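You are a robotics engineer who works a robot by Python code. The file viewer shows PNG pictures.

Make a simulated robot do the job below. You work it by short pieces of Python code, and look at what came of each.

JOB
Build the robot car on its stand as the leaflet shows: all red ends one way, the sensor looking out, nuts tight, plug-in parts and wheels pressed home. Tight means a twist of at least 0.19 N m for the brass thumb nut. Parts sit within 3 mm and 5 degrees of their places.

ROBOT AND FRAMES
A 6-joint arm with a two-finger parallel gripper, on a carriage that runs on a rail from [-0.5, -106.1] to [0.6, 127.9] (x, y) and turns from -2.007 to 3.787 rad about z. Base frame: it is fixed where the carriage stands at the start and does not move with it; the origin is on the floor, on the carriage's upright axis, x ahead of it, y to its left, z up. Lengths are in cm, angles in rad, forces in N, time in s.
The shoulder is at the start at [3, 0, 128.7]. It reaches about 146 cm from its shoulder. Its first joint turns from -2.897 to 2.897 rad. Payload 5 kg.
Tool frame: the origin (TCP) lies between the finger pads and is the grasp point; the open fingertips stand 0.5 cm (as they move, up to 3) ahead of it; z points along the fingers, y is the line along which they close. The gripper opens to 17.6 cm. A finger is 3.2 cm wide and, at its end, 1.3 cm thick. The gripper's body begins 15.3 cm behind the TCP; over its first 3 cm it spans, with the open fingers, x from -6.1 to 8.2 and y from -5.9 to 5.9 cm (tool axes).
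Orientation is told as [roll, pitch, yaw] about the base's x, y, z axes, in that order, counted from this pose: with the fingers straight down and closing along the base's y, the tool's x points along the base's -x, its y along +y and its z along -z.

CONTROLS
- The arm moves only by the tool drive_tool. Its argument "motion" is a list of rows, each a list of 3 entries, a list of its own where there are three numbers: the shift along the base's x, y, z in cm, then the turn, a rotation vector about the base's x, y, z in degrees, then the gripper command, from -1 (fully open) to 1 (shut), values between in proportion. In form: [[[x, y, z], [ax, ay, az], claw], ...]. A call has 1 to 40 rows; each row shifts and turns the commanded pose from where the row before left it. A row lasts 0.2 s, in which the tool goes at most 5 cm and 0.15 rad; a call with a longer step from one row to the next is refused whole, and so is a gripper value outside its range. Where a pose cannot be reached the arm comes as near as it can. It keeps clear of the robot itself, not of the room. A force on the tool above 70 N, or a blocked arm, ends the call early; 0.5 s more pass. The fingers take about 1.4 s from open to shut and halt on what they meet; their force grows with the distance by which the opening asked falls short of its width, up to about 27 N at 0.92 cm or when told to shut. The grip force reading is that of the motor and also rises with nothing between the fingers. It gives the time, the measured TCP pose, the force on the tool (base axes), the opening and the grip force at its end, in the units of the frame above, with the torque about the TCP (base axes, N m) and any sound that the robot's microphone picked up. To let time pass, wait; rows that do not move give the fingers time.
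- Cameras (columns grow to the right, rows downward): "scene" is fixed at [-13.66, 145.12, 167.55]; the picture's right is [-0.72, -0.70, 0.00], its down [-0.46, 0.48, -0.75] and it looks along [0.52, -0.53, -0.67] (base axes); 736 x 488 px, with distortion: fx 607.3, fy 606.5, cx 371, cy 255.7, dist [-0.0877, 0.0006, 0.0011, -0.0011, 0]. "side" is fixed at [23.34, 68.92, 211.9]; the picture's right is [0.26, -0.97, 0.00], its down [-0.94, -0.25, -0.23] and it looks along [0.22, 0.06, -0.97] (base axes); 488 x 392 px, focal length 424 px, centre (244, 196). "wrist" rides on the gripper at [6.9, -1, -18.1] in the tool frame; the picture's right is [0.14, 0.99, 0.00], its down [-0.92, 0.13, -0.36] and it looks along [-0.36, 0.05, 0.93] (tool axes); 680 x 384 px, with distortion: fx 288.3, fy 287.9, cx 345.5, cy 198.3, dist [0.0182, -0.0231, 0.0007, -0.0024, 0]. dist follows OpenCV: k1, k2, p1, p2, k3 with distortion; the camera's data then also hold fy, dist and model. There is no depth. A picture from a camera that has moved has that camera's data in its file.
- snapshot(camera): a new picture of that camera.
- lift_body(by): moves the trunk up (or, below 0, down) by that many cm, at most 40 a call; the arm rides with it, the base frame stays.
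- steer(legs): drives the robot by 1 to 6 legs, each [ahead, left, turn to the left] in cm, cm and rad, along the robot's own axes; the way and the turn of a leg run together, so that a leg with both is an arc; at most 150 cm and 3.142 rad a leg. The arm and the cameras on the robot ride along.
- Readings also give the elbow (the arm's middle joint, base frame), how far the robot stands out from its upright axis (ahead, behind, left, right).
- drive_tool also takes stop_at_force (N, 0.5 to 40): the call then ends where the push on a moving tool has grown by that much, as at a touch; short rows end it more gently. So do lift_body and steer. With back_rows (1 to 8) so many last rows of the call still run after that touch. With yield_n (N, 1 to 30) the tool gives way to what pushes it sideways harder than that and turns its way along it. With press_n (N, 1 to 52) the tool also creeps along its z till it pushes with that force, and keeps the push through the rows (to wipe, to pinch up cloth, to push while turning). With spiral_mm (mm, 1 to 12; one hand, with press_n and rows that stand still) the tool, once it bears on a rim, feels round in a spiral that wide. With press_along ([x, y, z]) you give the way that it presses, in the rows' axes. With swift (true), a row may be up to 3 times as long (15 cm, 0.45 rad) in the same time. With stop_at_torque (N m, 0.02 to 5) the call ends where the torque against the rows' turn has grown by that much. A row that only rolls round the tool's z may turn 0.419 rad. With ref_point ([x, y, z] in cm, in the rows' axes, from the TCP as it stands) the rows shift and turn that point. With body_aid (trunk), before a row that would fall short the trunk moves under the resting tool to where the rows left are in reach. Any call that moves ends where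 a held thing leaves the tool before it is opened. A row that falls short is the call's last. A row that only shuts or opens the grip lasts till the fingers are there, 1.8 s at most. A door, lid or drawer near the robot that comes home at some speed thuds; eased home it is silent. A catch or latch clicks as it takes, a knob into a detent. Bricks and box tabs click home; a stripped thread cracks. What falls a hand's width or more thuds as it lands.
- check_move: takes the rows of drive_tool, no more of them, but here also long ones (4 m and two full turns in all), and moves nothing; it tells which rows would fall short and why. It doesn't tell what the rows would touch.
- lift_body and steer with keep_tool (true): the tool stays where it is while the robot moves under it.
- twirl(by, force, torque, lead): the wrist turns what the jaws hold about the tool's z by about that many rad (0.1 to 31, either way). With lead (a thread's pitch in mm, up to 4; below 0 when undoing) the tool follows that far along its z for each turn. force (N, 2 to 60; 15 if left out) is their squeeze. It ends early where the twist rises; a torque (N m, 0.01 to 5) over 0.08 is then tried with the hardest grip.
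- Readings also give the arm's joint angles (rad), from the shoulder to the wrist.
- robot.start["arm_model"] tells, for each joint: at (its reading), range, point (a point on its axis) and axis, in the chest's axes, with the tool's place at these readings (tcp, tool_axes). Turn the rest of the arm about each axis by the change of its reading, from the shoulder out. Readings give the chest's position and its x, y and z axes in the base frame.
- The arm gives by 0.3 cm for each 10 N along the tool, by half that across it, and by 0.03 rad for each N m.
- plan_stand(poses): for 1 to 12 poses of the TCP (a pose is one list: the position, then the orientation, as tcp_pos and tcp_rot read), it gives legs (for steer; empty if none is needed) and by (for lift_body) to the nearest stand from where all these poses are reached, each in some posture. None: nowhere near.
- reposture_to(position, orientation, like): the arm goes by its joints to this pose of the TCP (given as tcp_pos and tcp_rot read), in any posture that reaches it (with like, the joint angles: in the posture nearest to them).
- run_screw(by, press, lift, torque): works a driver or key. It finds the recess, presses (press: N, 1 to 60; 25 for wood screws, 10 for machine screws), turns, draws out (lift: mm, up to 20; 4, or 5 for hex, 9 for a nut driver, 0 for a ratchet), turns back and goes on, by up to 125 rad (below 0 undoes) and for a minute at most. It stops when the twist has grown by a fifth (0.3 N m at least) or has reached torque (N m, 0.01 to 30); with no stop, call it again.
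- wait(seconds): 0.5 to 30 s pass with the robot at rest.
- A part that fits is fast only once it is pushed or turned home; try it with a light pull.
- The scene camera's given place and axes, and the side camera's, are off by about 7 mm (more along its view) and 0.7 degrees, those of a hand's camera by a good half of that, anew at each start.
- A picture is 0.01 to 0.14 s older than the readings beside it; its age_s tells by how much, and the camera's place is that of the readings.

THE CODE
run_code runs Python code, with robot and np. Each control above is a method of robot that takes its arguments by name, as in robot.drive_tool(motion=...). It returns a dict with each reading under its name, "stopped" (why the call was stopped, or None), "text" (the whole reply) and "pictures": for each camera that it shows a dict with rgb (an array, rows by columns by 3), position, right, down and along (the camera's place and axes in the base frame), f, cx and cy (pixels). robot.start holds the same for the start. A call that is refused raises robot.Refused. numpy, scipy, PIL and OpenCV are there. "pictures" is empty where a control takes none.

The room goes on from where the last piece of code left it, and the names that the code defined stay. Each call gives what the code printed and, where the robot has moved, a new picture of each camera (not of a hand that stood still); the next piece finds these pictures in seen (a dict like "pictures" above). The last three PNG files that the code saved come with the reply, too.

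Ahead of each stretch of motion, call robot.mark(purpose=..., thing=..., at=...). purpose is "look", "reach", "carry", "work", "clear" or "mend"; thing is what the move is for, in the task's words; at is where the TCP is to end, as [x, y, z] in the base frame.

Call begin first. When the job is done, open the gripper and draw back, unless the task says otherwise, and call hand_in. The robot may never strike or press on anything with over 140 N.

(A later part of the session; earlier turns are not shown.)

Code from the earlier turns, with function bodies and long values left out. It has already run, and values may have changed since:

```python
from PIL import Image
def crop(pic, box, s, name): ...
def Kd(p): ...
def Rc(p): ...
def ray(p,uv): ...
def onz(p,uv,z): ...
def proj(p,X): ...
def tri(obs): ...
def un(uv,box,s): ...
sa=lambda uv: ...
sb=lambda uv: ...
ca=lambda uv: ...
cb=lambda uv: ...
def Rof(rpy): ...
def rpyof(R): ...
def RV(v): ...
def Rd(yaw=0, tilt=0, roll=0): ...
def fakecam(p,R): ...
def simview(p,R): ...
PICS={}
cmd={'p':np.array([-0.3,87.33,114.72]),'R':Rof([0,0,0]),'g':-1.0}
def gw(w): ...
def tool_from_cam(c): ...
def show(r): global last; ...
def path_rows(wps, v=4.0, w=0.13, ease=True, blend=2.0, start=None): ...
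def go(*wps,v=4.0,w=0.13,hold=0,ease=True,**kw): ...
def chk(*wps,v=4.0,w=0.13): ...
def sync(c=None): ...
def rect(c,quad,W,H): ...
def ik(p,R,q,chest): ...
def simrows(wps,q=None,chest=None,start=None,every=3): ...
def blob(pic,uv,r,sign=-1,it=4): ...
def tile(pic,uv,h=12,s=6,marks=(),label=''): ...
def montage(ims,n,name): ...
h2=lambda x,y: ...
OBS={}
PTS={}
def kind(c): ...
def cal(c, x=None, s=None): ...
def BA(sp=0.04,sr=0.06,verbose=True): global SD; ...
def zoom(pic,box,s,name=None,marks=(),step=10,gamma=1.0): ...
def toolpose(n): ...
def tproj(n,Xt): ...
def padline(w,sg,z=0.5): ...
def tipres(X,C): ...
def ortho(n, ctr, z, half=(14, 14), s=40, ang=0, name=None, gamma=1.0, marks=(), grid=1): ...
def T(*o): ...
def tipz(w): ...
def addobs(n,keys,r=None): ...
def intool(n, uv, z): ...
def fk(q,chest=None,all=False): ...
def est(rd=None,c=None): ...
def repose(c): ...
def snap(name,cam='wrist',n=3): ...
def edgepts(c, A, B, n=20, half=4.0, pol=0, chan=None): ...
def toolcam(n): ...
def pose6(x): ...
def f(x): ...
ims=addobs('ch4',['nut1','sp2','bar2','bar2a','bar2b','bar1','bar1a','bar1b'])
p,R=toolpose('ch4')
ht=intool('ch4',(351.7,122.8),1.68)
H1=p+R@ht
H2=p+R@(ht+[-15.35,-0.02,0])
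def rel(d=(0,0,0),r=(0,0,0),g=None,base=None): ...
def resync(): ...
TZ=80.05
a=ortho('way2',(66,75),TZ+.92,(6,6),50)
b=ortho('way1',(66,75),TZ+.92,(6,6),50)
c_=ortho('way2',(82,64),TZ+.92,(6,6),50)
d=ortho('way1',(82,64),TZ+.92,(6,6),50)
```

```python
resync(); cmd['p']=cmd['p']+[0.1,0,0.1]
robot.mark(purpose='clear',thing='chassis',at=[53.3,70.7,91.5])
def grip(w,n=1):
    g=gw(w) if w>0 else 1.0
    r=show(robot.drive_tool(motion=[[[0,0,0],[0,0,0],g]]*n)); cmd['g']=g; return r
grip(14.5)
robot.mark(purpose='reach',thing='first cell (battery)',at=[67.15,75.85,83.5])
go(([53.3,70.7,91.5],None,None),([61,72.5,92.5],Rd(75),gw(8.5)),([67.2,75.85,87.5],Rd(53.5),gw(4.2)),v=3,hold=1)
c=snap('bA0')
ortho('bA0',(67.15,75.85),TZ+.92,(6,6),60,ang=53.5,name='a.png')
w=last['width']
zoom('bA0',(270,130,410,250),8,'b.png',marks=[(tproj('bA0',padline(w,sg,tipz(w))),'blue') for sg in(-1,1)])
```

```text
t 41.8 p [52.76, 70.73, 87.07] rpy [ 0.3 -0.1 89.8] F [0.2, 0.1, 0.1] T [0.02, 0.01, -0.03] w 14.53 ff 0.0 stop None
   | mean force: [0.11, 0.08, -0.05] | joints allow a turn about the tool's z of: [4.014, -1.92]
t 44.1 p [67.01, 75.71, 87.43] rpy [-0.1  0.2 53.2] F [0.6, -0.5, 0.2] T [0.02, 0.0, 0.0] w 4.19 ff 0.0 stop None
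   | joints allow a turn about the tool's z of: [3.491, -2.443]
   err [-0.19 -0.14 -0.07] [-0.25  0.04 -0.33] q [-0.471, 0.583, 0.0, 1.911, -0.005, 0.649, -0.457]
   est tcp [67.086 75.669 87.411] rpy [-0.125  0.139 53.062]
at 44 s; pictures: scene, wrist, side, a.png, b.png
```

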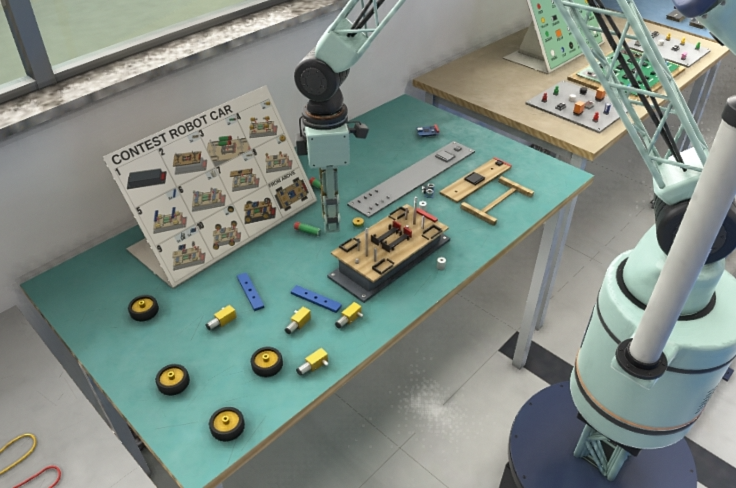

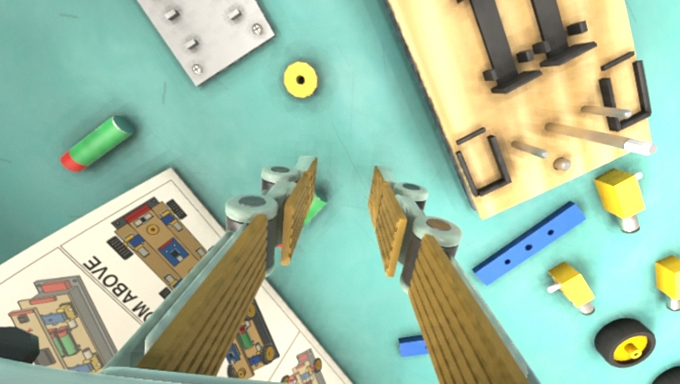

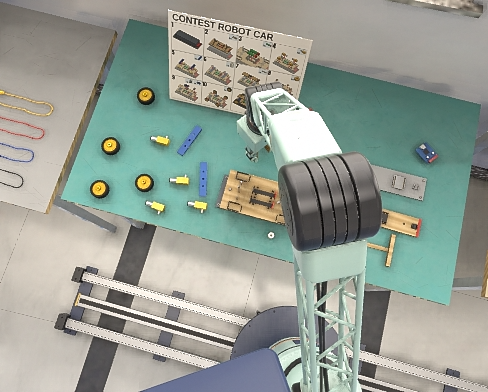

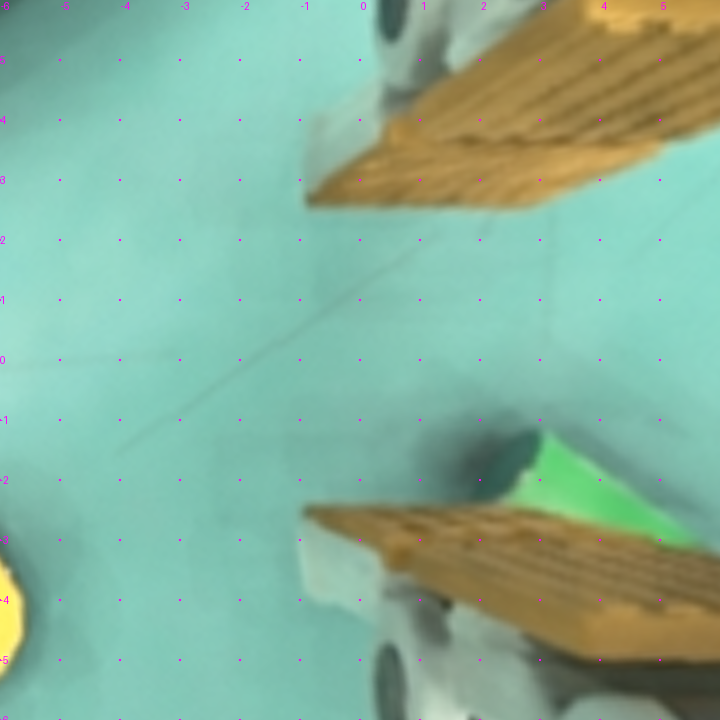

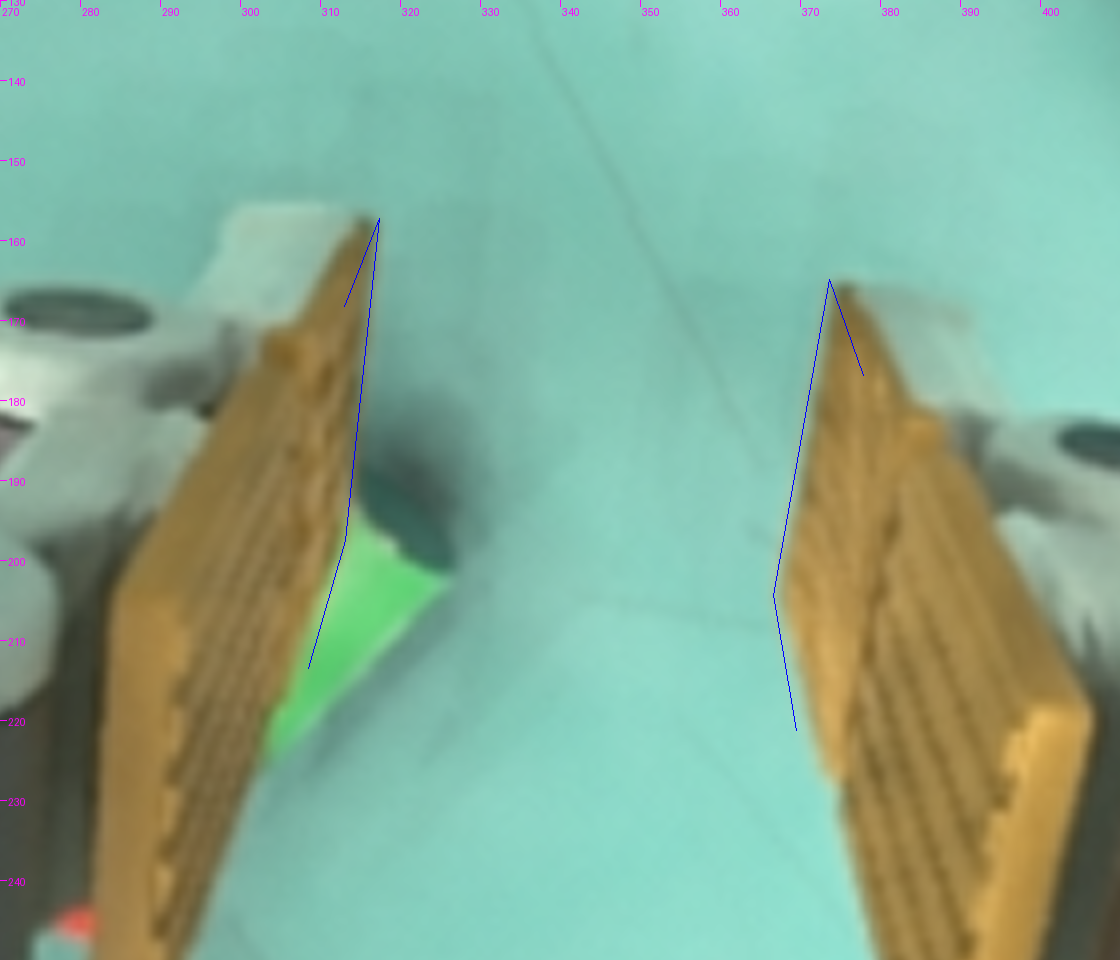

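```python
s=snap('sc3','scene',3); sd=snap('sd3','side',3)
d=np.abs(PICS['sc3']['rgb'].astype(int)-PICS['sc2']['rgb']).max(2)
Image.fromarray(np.clip(d*3,0,255).astype('uint8')).save('a.png')
montage([ortho('sc3',(71,77),TZ+.92,(8,8),40),ortho('bA0',(71,77),TZ+.92,(8,8),40)],2,'b.png')
print(last['text'])
```

```text
time: 44.1
tcp_pos: [67.01, 75.71, 87.43]
tcp_rot: [-0.002, 0.004, 0.928]
contact_force: [0.6, -0.5, 0.2]
wrist_torque: [0.02, 0.0, 0.0]
width: 4.19
finger_force: 0.0
joint angles: [-0.471, 0.583, 0.0, 1.911, -0.005, 0.649, -0.457]
elbow: [38.59, 61.46, 155.65]
joints allow a turn about the tool's z of: [3.491, -2.443]
trunk travel left (down, up): [-0.4, 34.6]
robot x, y, heading: [0.25, 43.41, -0.003]
stands out: [73.8, 24.7, 107.1, 172.9]
chest position: [0.18, 43.75, 103.63]
chest axes: [[1.0, -0.0074, 0.0], [0.0074, 1.0, 0.0001], [0.0, -0.0001, 1.0]]
at 44 s; pictures: a.png, b.png
```

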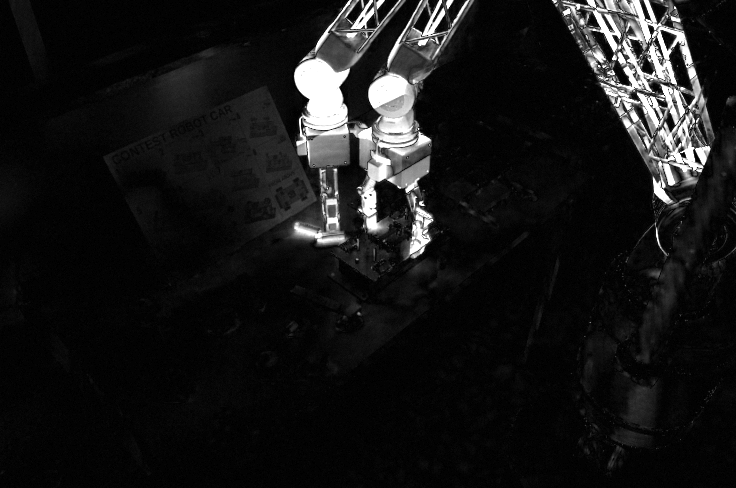

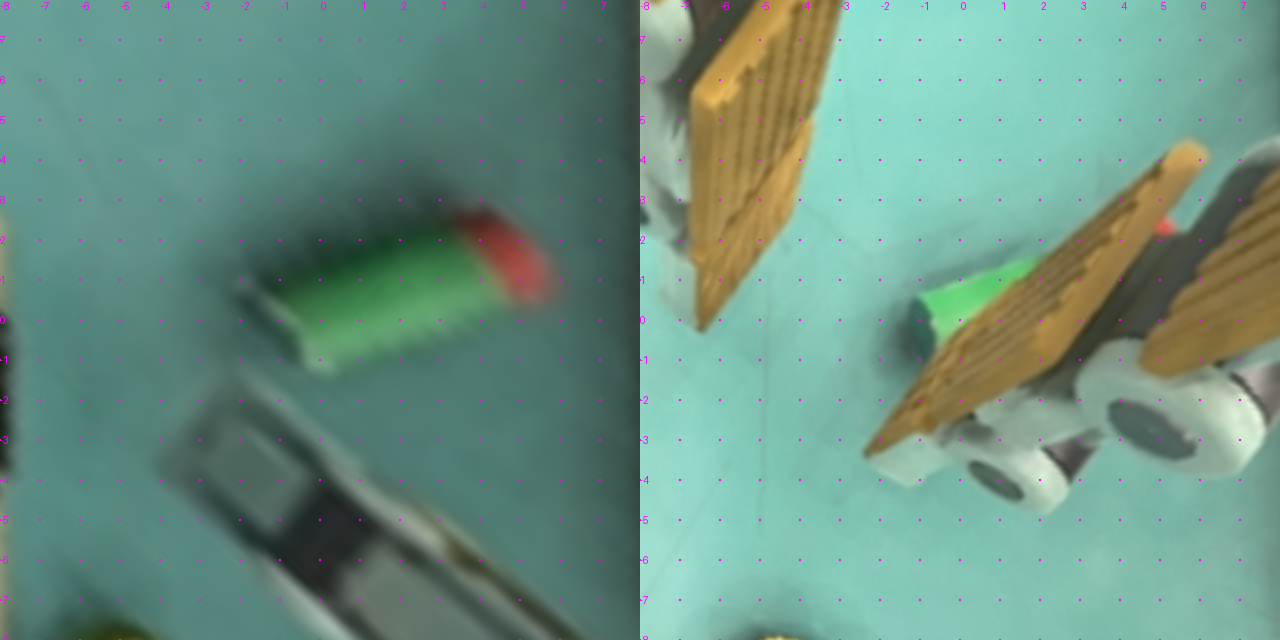

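```python
robot.mark(purpose='reach',thing='first cell (battery)',at=[73.05,77.75,83.55])
go(([73.15,77.85,86.6],Rd(17.5),None),([73.15,77.85,83.65],Rd(17.5),None),v=2)
c=snap('bA1')
def tortho(n,z,half=(6,6),s=60,name=None,ctr=(0,0),**k):
    # view in the tool's frame at tool depth z: picture right = tool -x, up = tool +y
    p,R=toolpose(n); yaw=np.degrees(rpyof(R))[2]; q=p+R@[ctr[0],ctr[1],z]
    return ortho(n,q[:2],q[2],half,s,ang=yaw,name=name,**k)
p,R=toolpose('bA1'); tortho('bA1',p[2]-TZ-.92,name='a.png')
```

```text
t 46.3 p [73.27, 77.71, 83.54] rpy [-0.5 -0.2 17.5] F [-0.9, -0.7, 0.1] T [-0.01, 0.07, 0.0] w 4.19 ff 0.1 stop None
   | joints allow a turn about the tool's z of: [2.793, -3.142]
   err [ 0.12 -0.14 -0.11] [-0.39 -0.3  -0.03] q [-0.463, 0.693, 0.0, 1.775, -0.012, 0.674, 0.162]
   est tcp [73.217 77.751 83.549] rpy [-0.442 -0.084 17.408]
at 46 s; pictures: scene, wrist, side, a.png
```

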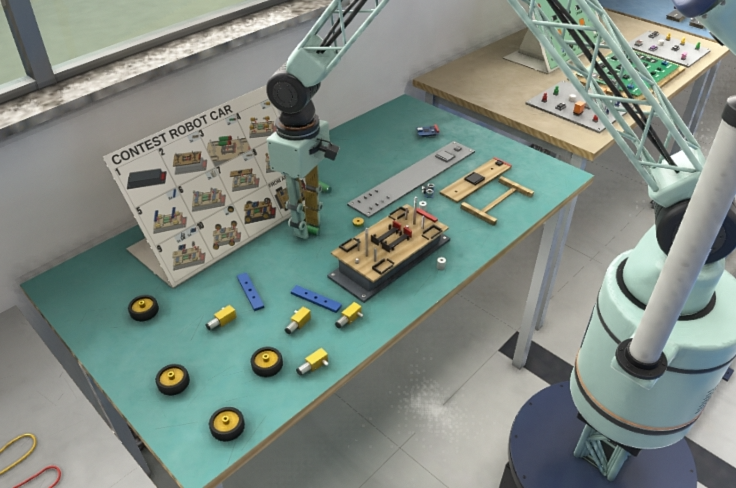

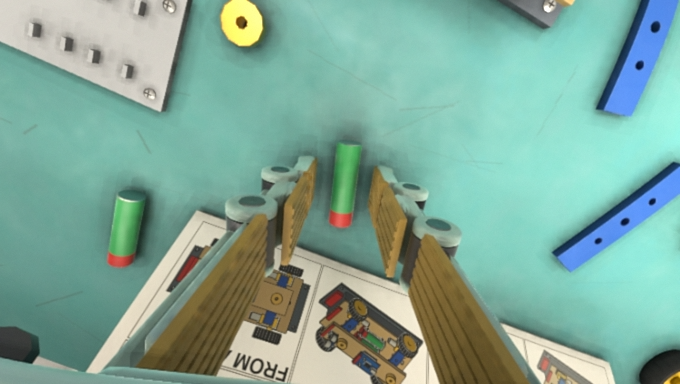

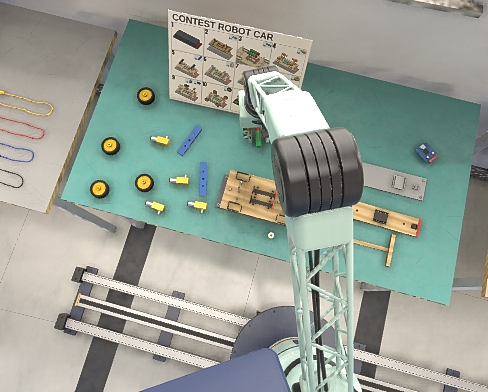

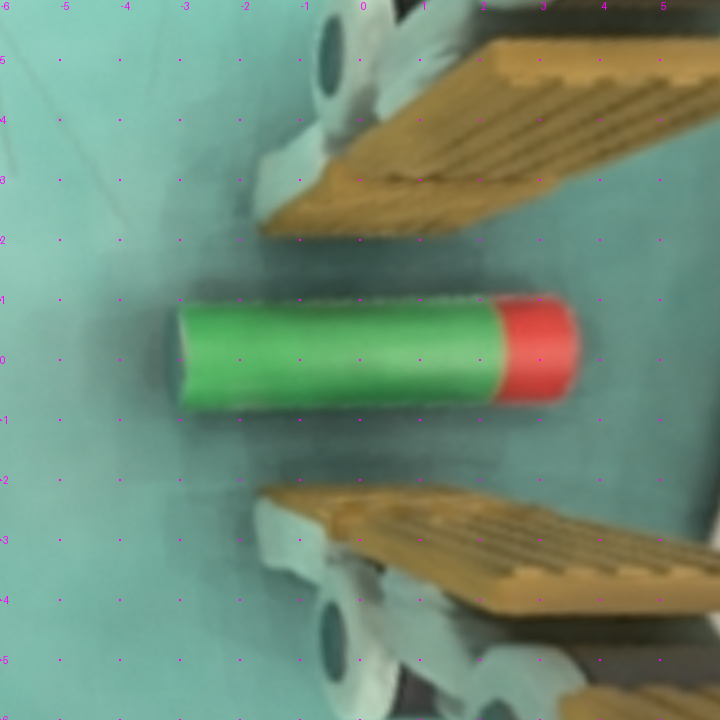

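```python
grip(0.8)
robot.mark(purpose='carry',thing='first cell into its holder',at=[54.46,71.1,89.3])
go(rel([0,0,3]),([64,73,92],Rd(-50),None),([56.5,71.3,92.2],Rd(-90.3),None),([54.56,71.3,91.5],Rd(-90.3),None),v=3.5,hold=1)
c=snap('bA2')
CC=np.array([52.81,71.11,85.42]); CA=-90.3
def cw(l,t,h=0):
    # chassis frame: l toward the red end, t toward base +x, h over the top face
    a=np.radians(CA); return CC+l*np.array([np.cos(a),np.sin(a),0])+t*np.array([-np.sin(a),np.cos(a),0])+[0,0,h]
def tocw(X):
    a=np.radians(CA); d=np.array(X)-CC; return np.array([d@[np.cos(a),np.sin(a),0],d@[-np.sin(a),np.cos(a),0],d[2]])
def cortho(n,h,l=0,t=0,half=(6,5),s=60,**k): q=cw(l,t,h); return ortho(n,q[:2],q[2],half,s,ang=CA,**k)
montage([tortho('bA2',2.58,half=(6,5),s=60),cortho('bA2',1.7,gamma=.7),cortho('ch5',1.7,gamma=.7),cortho('bA0',1.7,gamma=.7)],2,'a.png')
```

```text
t 47.1 p [73.25, 77.71, 83.54] rpy [-0.6 -0.1 17.5] F [0.0, -0.2, -0.1] T [0.01, 0.03, -0.01] w 1.82 ff 22.3 stop None
   | mean force: [0.15, 0.07, 0.14] | joints allow a turn about the tool's z of: [2.793, -3.142]
t 51.3 p [54.48, 71.23, 91.56] rpy [ -0.7  -0.1 -90.3] F [0.3, 0.3, -0.7] T [-0.03, 0.06, 0.0] w 1.82 ff 22.5 stop None
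   | joints allow a turn about the tool's z of: [0.873, -5.061]
   err [-0.08 -0.07  0.06] [-0.05  0.75  0.  ] q [-0.496, 0.396, 0.0, 2.173, 0.01, 0.583, 2.056]
   est tcp [54.483 71.2   91.574] rpy [ -0.699  -0.03  -90.317]
at 51 s; pictures: scene, wrist, side, a.png
```

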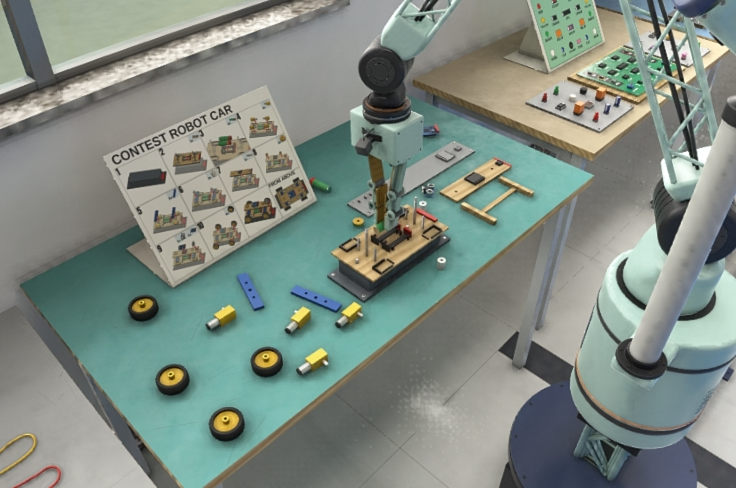

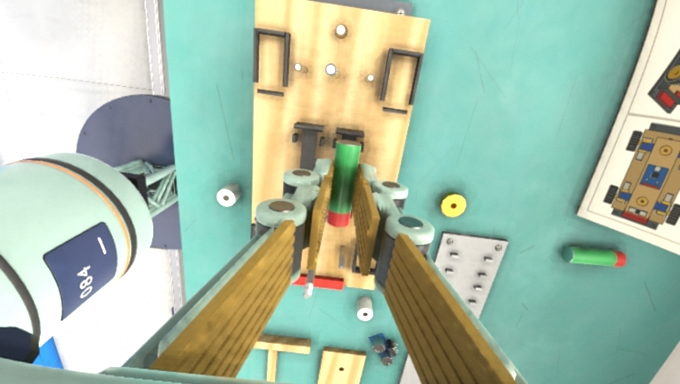

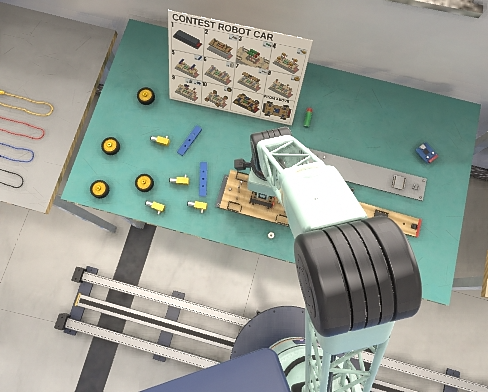

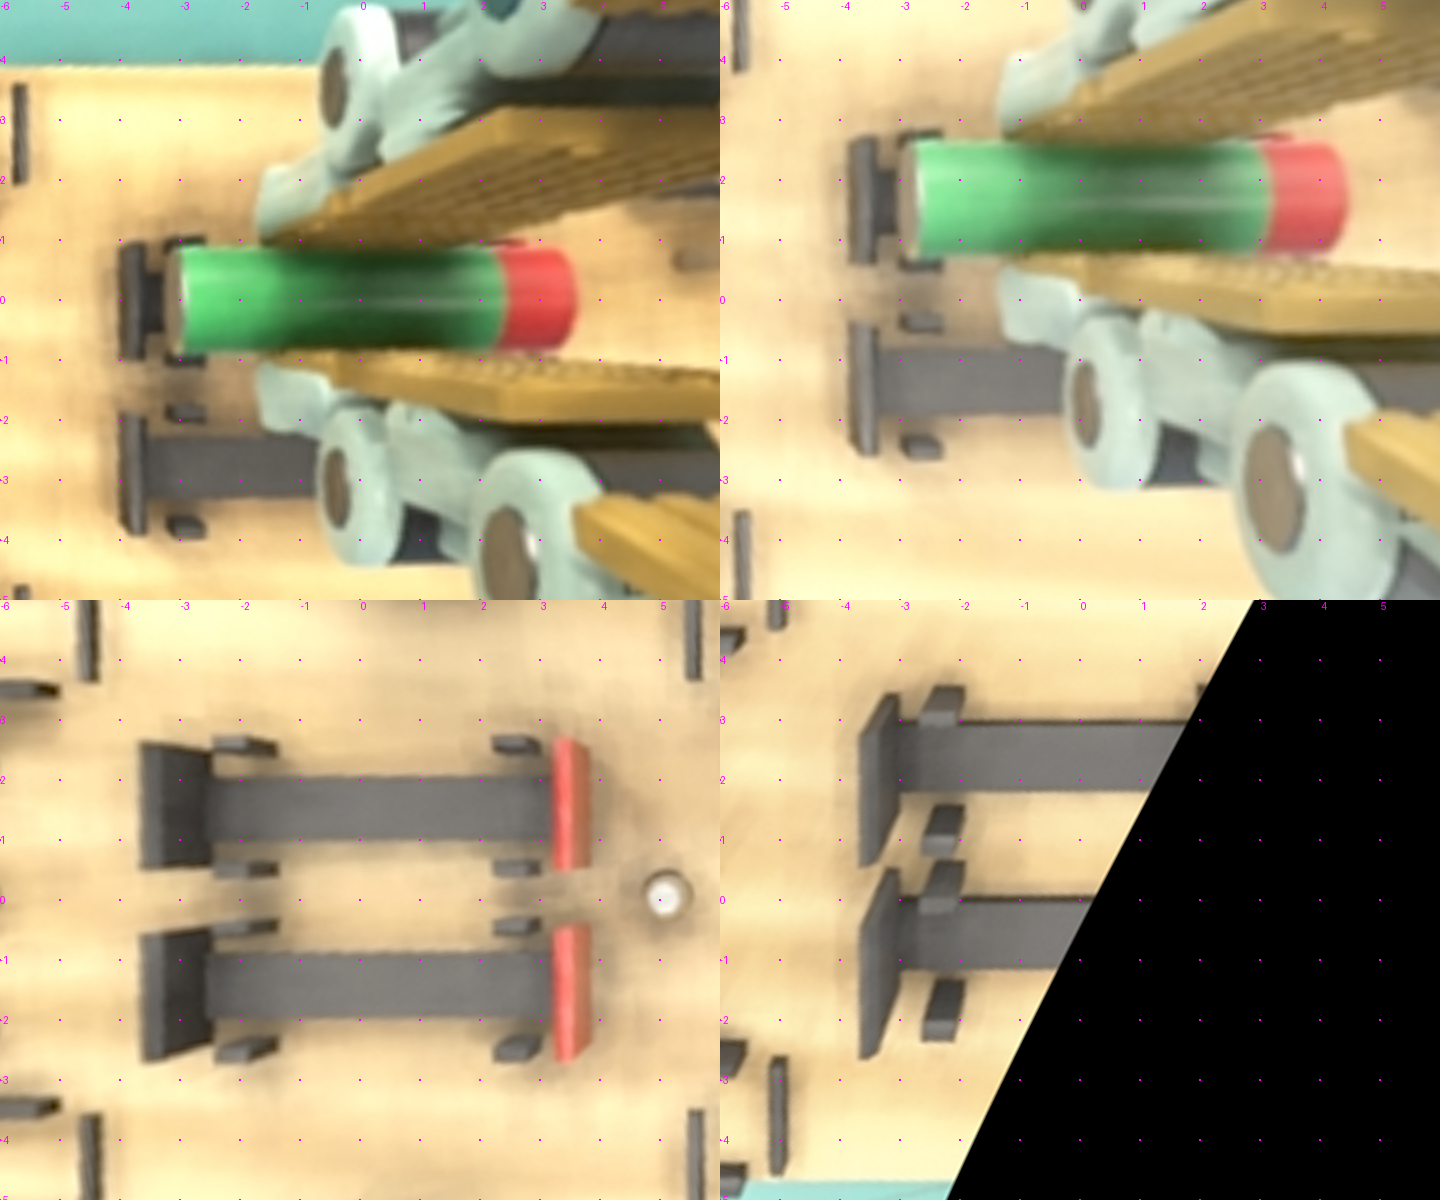

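```python
go(rel([0,0.17,-0.5],[0,-0.4,0]),rel([0,0.17,-2.9],[0,-0.4,0]),v=0.35,stop_at_force=6)
c=snap('bA3')
montage([tortho('bA3',2.58,half=(6,5),s=60),cortho('bA3',1.7,gamma=.7)],2,'a.png')
```

```text
t 53.4 p [54.43, 71.38, 89.93] rpy [ -0.2   0.1 -90.4] F [-0.8, 0.0, -2.4] T [0.08, 0.02, -0.08] w 1.82 ff 22.5 stop stopped in row 8: the force on the tool changed by as much as was asked; the commanded pose now lies on the row's line, as far along as the tool got
   | joints allow a turn about the tool's z of: [0.873, -5.061] | stopped in row 8: the force on the tool changed by as much as was asked; the commanded pose now lies on the row's line, as far along as the tool got
   err [-0.13 -0.09  1.33] [ 0.06  0.57 -0.06] q [-0.501, 0.417, 0.0, 2.19, 0.002, 0.536, 2.068]
   est tcp [54.482 71.351 89.818] rpy [ -0.117   0.021 -90.333]
at 53 s; pictures: scene, wrist, side, a.png
```

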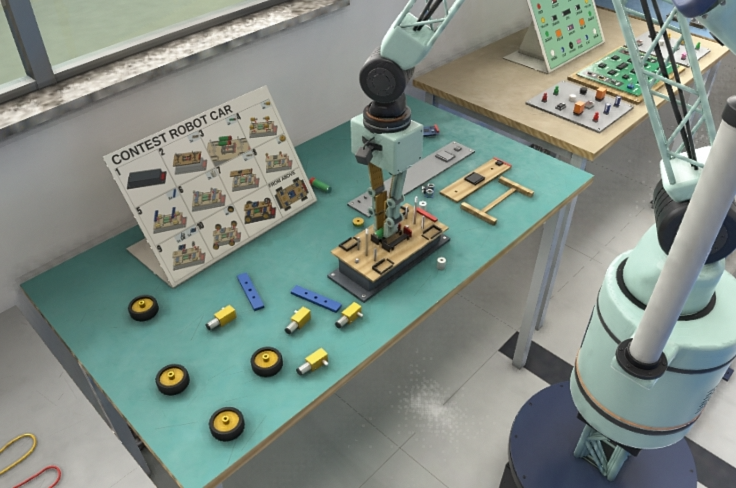

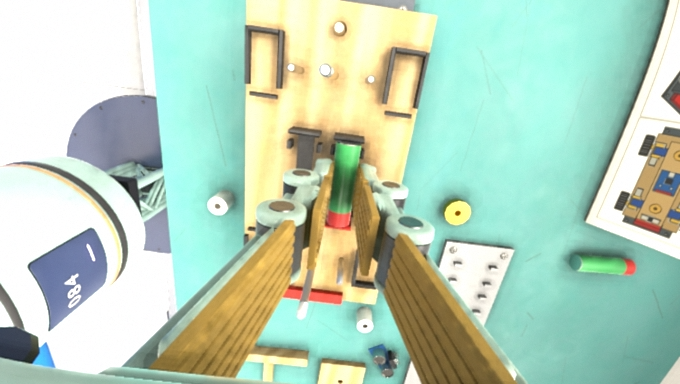

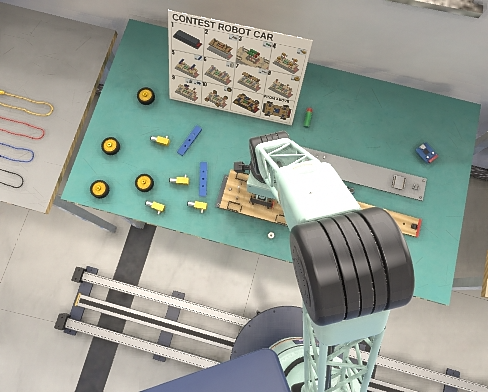

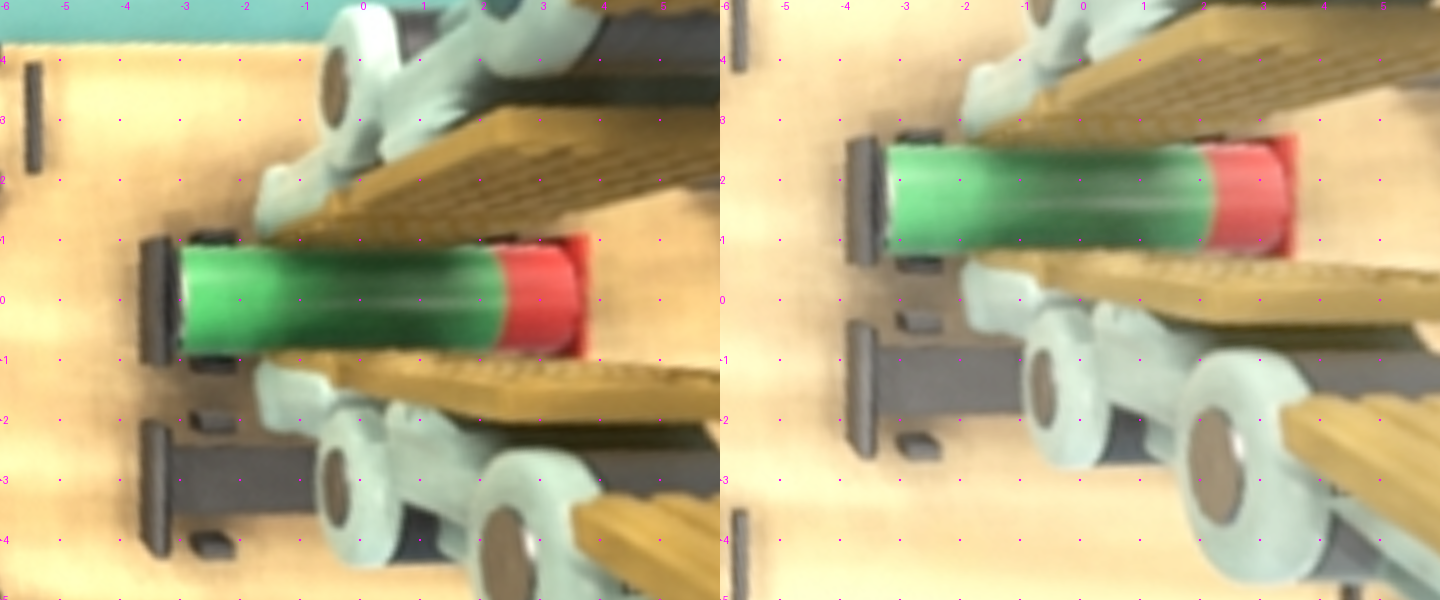

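```python
robot.mark(purpose='work',thing='press first cell home',at=[54.48,71.35,89.0])
resync()
go(rel([0,0,-1.5]),v=0.2,ease=False,stop_at_force=25)
c=snap('bA4')
montage([tortho('bA4',2.58,half=(6,5),s=60),cortho('bA4',1.05,gamma=.7)],2,'a.png')
```

```text
t 55.7 p [54.51, 71.31, 89.36] rpy [  0.   -0.1 -90.4] F [-1.0, 0.7, 0.2] T [0.0, 0.05, 0.04] w 1.82 ff 22.3 stop stopped in row 8: the force on the tool changed by as much as was asked; the commanded pose now lies on the row's line, as far along as the tool got
   | joints allow a turn about the tool's z of: [0.873, -5.061] | heard: snap | stopped in row 8: the force on the tool changed by as much as was asked; the commanded pose now lies on the row's line, as far along as the tool got
   err [ 0.06 -0.05  1.  ] [-0.14 -0.12 -0.03] q [-0.501, 0.424, 0.0, 2.194, -0.002, 0.524, 2.07]
   est tcp [54.535 71.283 89.307] rpy [  0.005  -0.082 -90.291]
at 56 s; pictures: scene, wrist, side, a.png
```

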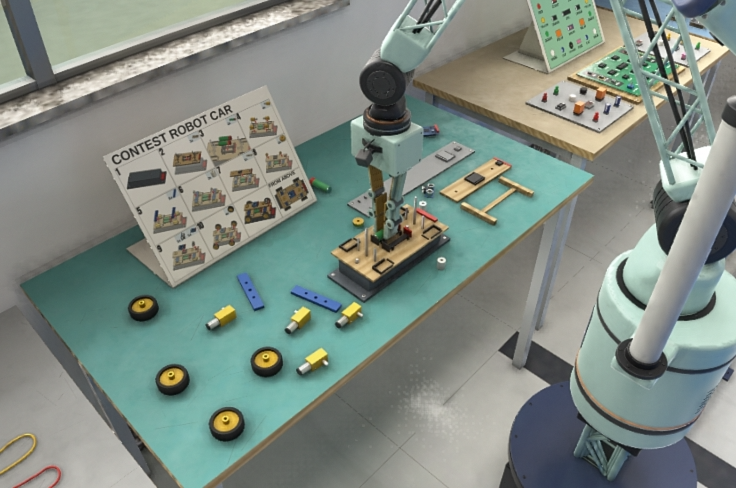

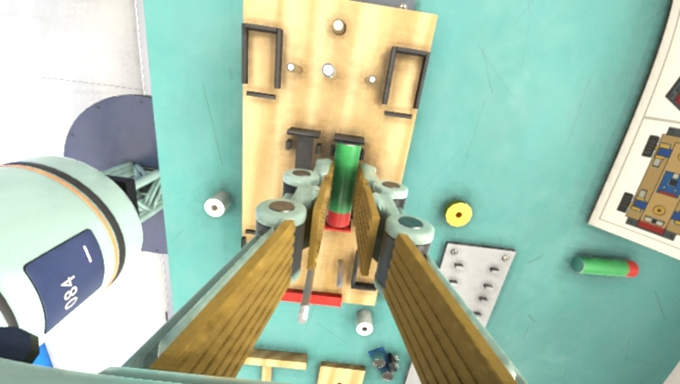

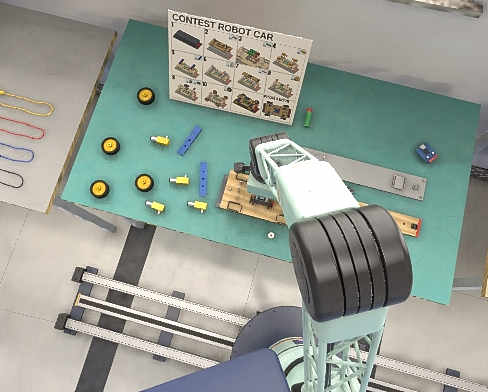

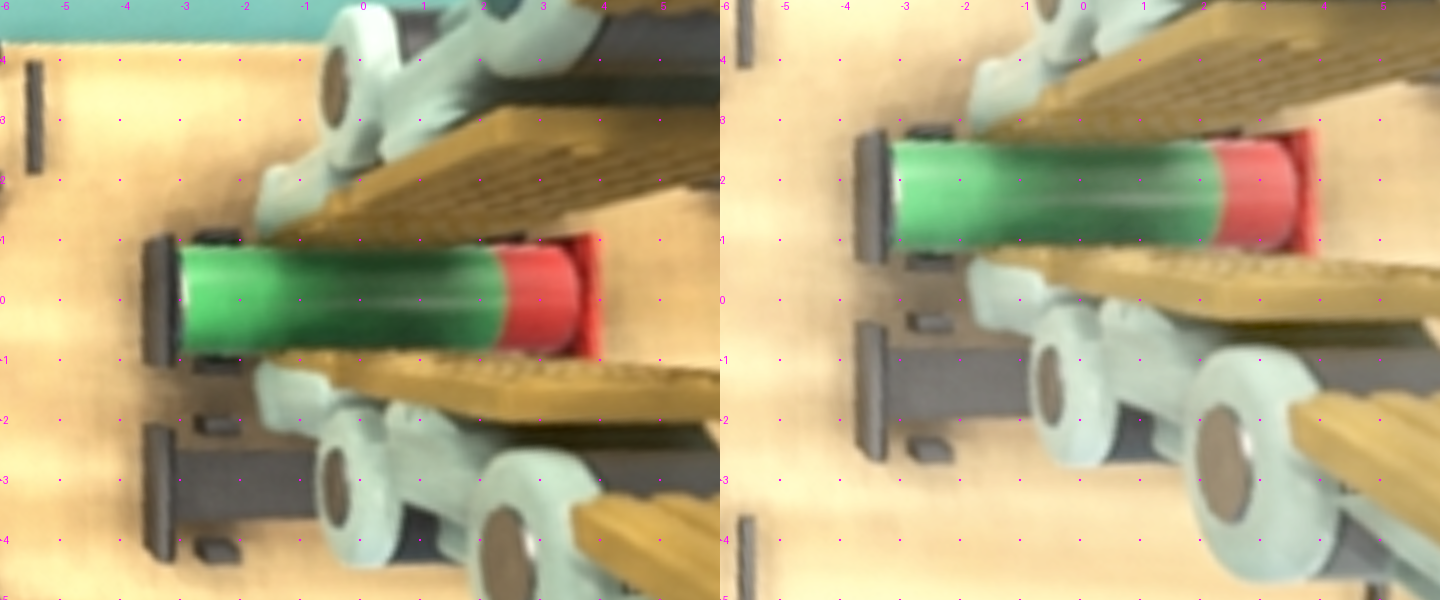

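```python
resync()
ortho('bA4',(83.95,63.65),TZ+.92,(6,4),60,name='b.png')
robot.mark(purpose='clear',thing='first cell',at=[54.5,71.3,92.5])
grip(2.9)
robot.mark(purpose='reach',thing='second cell (battery)',at=[83.95,63.65,83.55])
go(rel([0,0,3]),([62,70,93],Rd(-75),gw(3.8)),([83.2,63.7,89.5],Rd(1.5),gw(3.8)),([84.1,63.7,86.5],Rd(1.5),gw(3.8)),v=4,hold=1)
c=snap('bB0')
p,R=toolpose('bB0'); tortho('bB0',p[2]-TZ-.92,name='a.png')
```

```text
t 56.2 p [54.45, 71.23, 89.18] rpy [  0.   -0.2 -90.4] F [-0.2, -0.2, -1.2] T [-0.03, -0.01, 0.0] w 2.89 ff 0.1 stop None
   | mean force: [0.06, -0.17, 0.53] | joints allow a turn about the tool's z of: [0.873, -5.061]
t 60.0 p [84.01, 63.59, 86.27] rpy [0.1 0.3 1.3] F [-0.1, 0.0, -1.1] T [0.01, 0.03, 0.0] w 3.81 ff 0.0 stop None
   | joints allow a turn about the tool's z of: [2.793, -3.142]
   err [-0.09 -0.11 -0.23] [ 0.05  0.29 -0.18] q [-0.248, 0.728, 0.0, 1.618, 0.0, 0.801, 0.22]
   est tcp [84.029 63.559 86.26 ] rpy [-0.042  0.27   1.22 ]
at 60 s; pictures: scene, wrist, side, b.png, a.png
```

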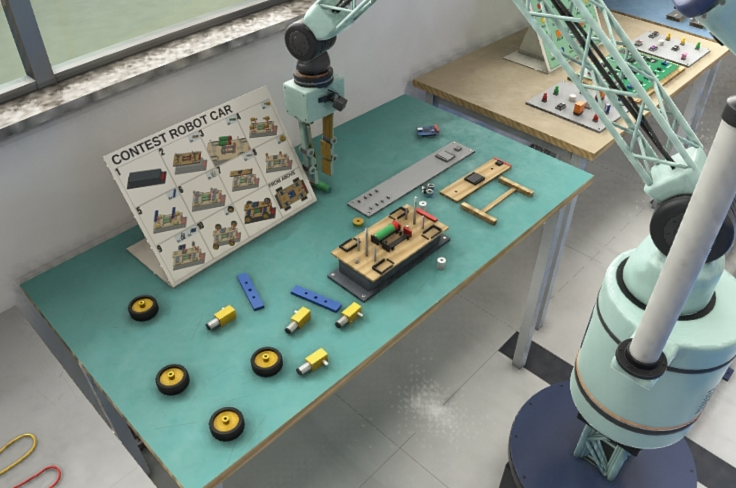

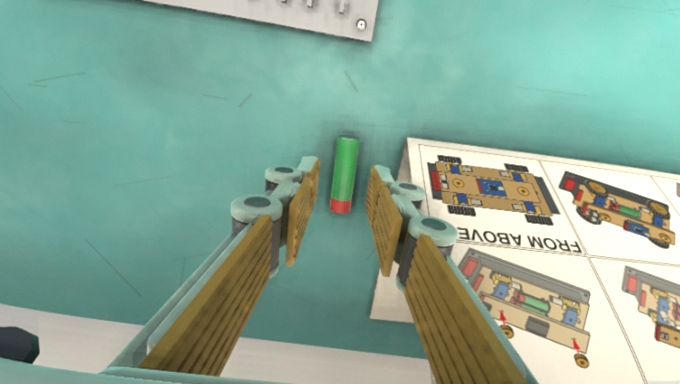

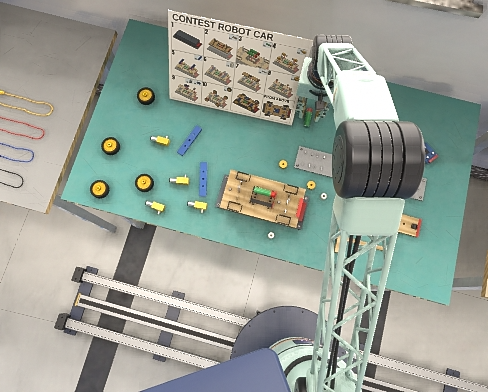

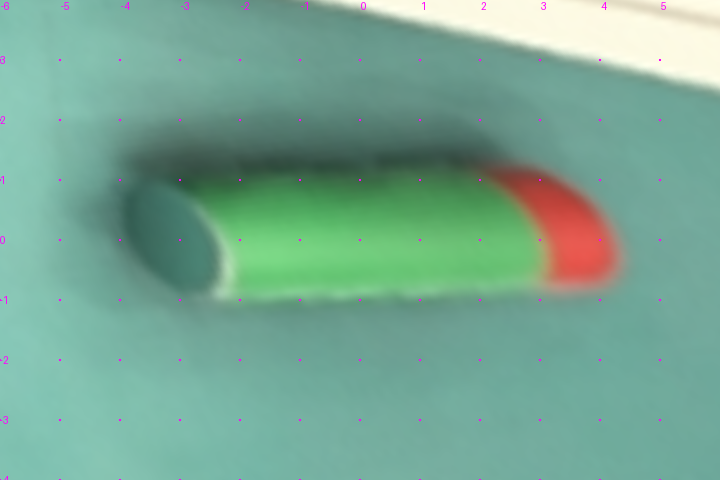

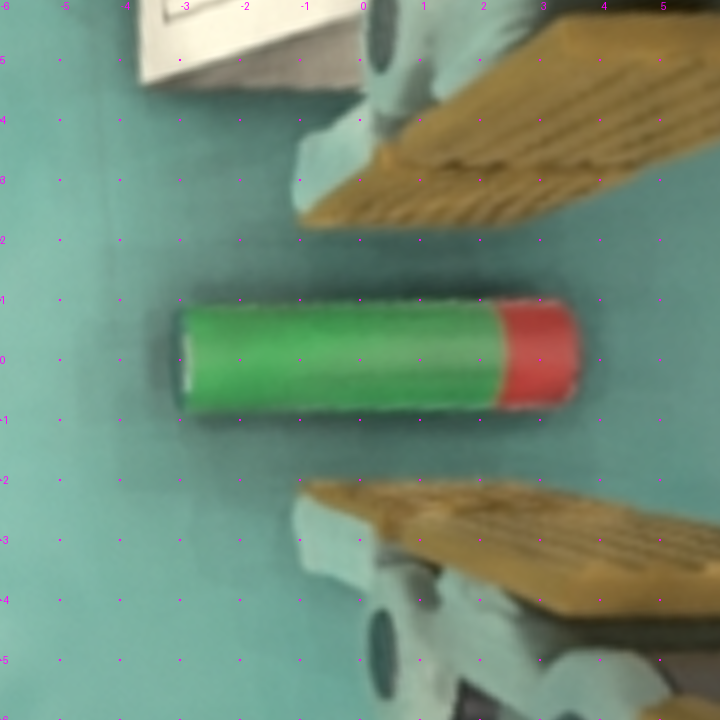

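```python
s=snap('sc4','scene',3)
zoom('bB0',(350,120,500,330),5,'a.png'); zoom('sc4',(275,80,355,215),8,'b.png')
print('corner bl',T(('bB0',(408,137.5)),('bA1',(198,210.5)),('bA0',(171,167))))
cb0=cal('bB0')
for nm,uv in(('tr',(268.3,85.3)),): print(tri([(cal('scene0'),un((880,50),(90,75),5)),(cal('side0'),un((1070,283),(160,0),7))]))
```

```text
corner bl (array([80.392, 68.324, 80.352]), [0.03, 0.08, 0.08])
(array([ 95.727,  68.406, 106.11 ]), [0.06, 0.06])
at 60 s; pictures: a.png, b.png
```

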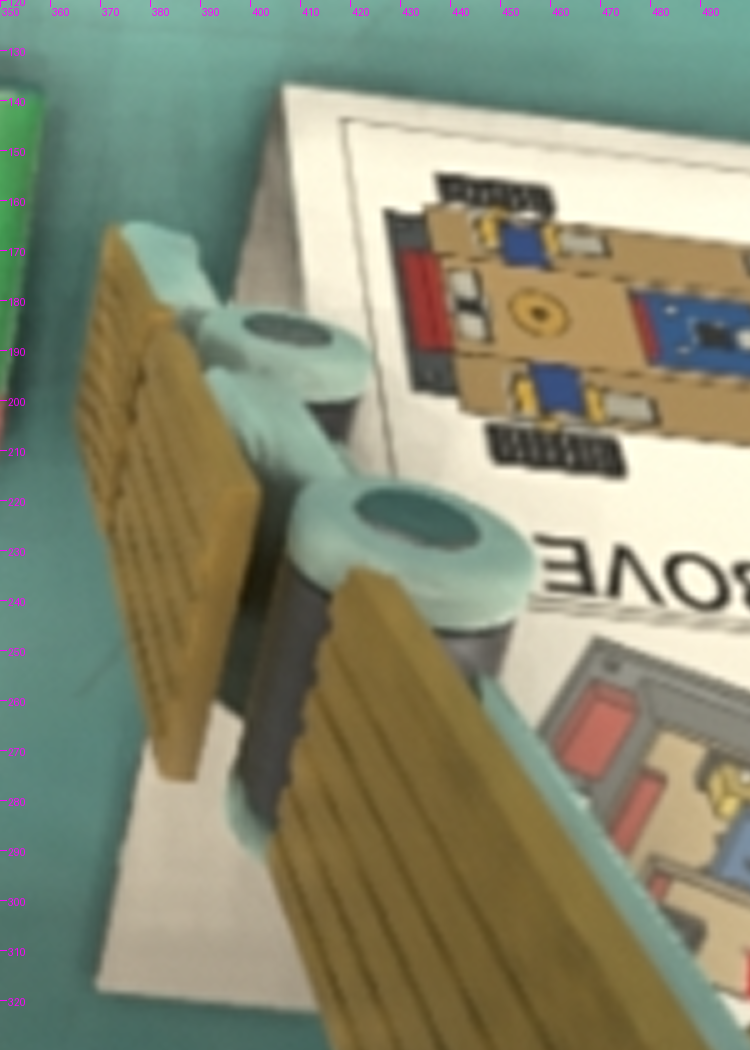

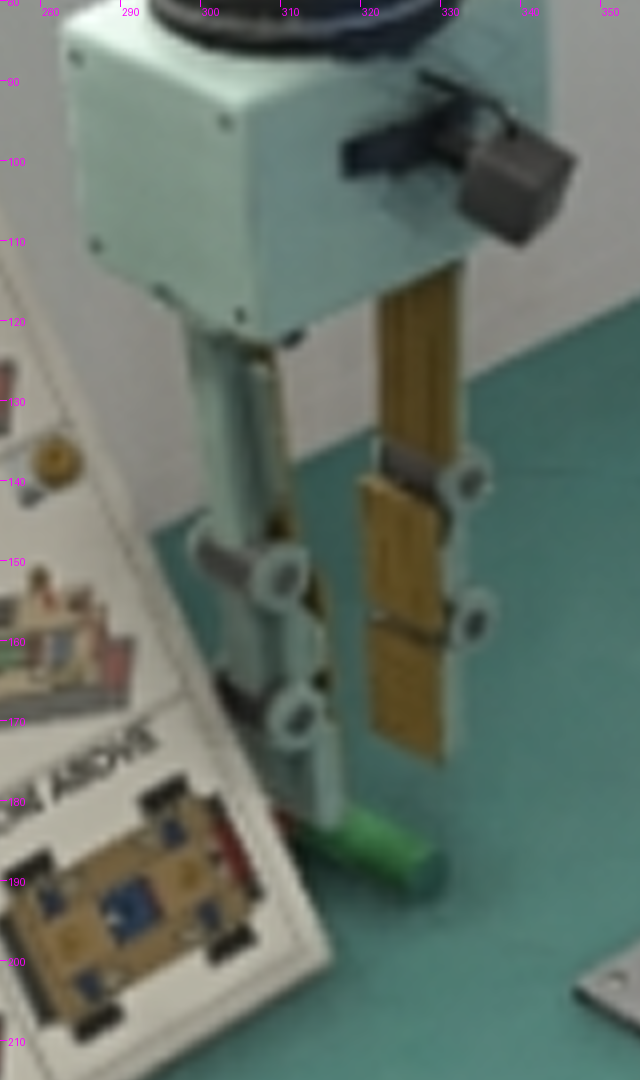

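```python
p,R=toolpose('bB0')
for nm,a,b in(('low +y',(407.5,185.7),(312.3,169.6)),('up +y',(433.7,223.5),(310.7,152.3))):
    X,e=T(('bB0',a),('sc4',b)); print(nm,R.T@(X-p),e)
tc=toolcam('bB0')
def tx(tc,uv,x): o,v=ray(tc,uv); return o+v*(x-o[0])/v[0]
for x in(1.8,2.0):
    print(x,[tx(tc,uv,x) for uv in((407.5,185.7),(424,192),(433.7,223.5),(456,233))])
for sg,uv in((-1,(281,169.3)),(-1,(257,202))): print(tx(tc,uv,1.9))
```

```text
low +y [ 1.757  3.684 -1.664] [0.04, 0.04]
up +y [ 1.774  3.817 -6.592] [0.0, 0.0]
1.8 [array([ 1.8  ,  3.652, -1.684]), array([ 1.8  ,  4.447, -2.465]), array([ 1.8  ,  3.794, -6.643]), array([ 1.8  ,  4.538, -7.307])]
2.0 [array([ 2.   ,  3.476, -2.333]), array([ 2.   ,  4.239, -3.082]), array([ 2.   ,  3.613, -7.092]), array([ 2.   ,  4.327, -7.729])]
[ 1.9   -3.716 -2.093]
[ 1.9   -3.669 -6.955]
at 60 s; pictures: none, as the robot has not moved
```

```python
go(rel([0,0.04,-1.0],g=gw(2.7)),rel([0,0.04,-2.72],[0,-0.2,0.5],g=gw(2.7)),v=0.8,stop_at_force=6)
assert not last['stopped']
grip(0.8)
assert 1.7<last['width']<1.95
robot.mark(purpose='carry',thing='second cell into its holder',at=[51.25,71.3,89.3])
go(rel([-0.6,-0.2,3]),([70,67,92],Rd(-45),None),([56,71.3,92.8],Rd(-90.3),None),([52,71.35,92.6],Rd(-90.3),None),([51.35,71.4,91.7],Rd(-90.3),None),v=4,hold=1)
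c=snap('bB1')
montage([tortho('bB1',2.58,half=(6,5),s=60),cortho('bB1',1.7,gamma=.7)],2,'a.png')
```

```text
t 61.6 p [84.1, 63.67, 83.55] rpy [-0.1  0.2  1.7] F [0.4, -0.1, -1.0] T [0.0, 0.04, -0.04] w 2.69 ff 0.1 stop None
   | joints allow a turn about the tool's z of: [2.793, -3.142]
   err [ 0.   -0.07 -0.23] [-0.07  0.43 -0.28] q [-0.248, 0.756, 0.0, 1.627, 0.0, 0.763, 0.211]
t 62.2 p [84.12, 63.68, 83.56] rpy [ 0.2 -0.2  1.7] F [-0.5, -0.6, 0.1] T [0.02, -0.01, 0.03] w 1.73 ff 23.3 stop None
   | mean force: [0.24, 0.12, -0.29] | joints allow a turn about the tool's z of: [2.793, -3.142]
t 65.9 p [51.51, 71.4, 91.7] rpy [  0.2   0.1 -90.4] F [-0.9, 0.3, -0.4] T [0.01, 0.05, 0.03] w 1.73 ff 23.8 stop None
   | joints allow a turn about the tool's z of: [0.873, -5.061]
   err [0.16 0.   0.  ] [ 0.11 -0.17 -0.06] q [-0.527, 0.361, 0.0, 2.234, -0.002, 0.541, 2.1]
   est tcp [51.522 71.35  91.723] rpy [  0.255   0.094 -90.416]
at 66 s; pictures: scene, wrist, side, a.png
```

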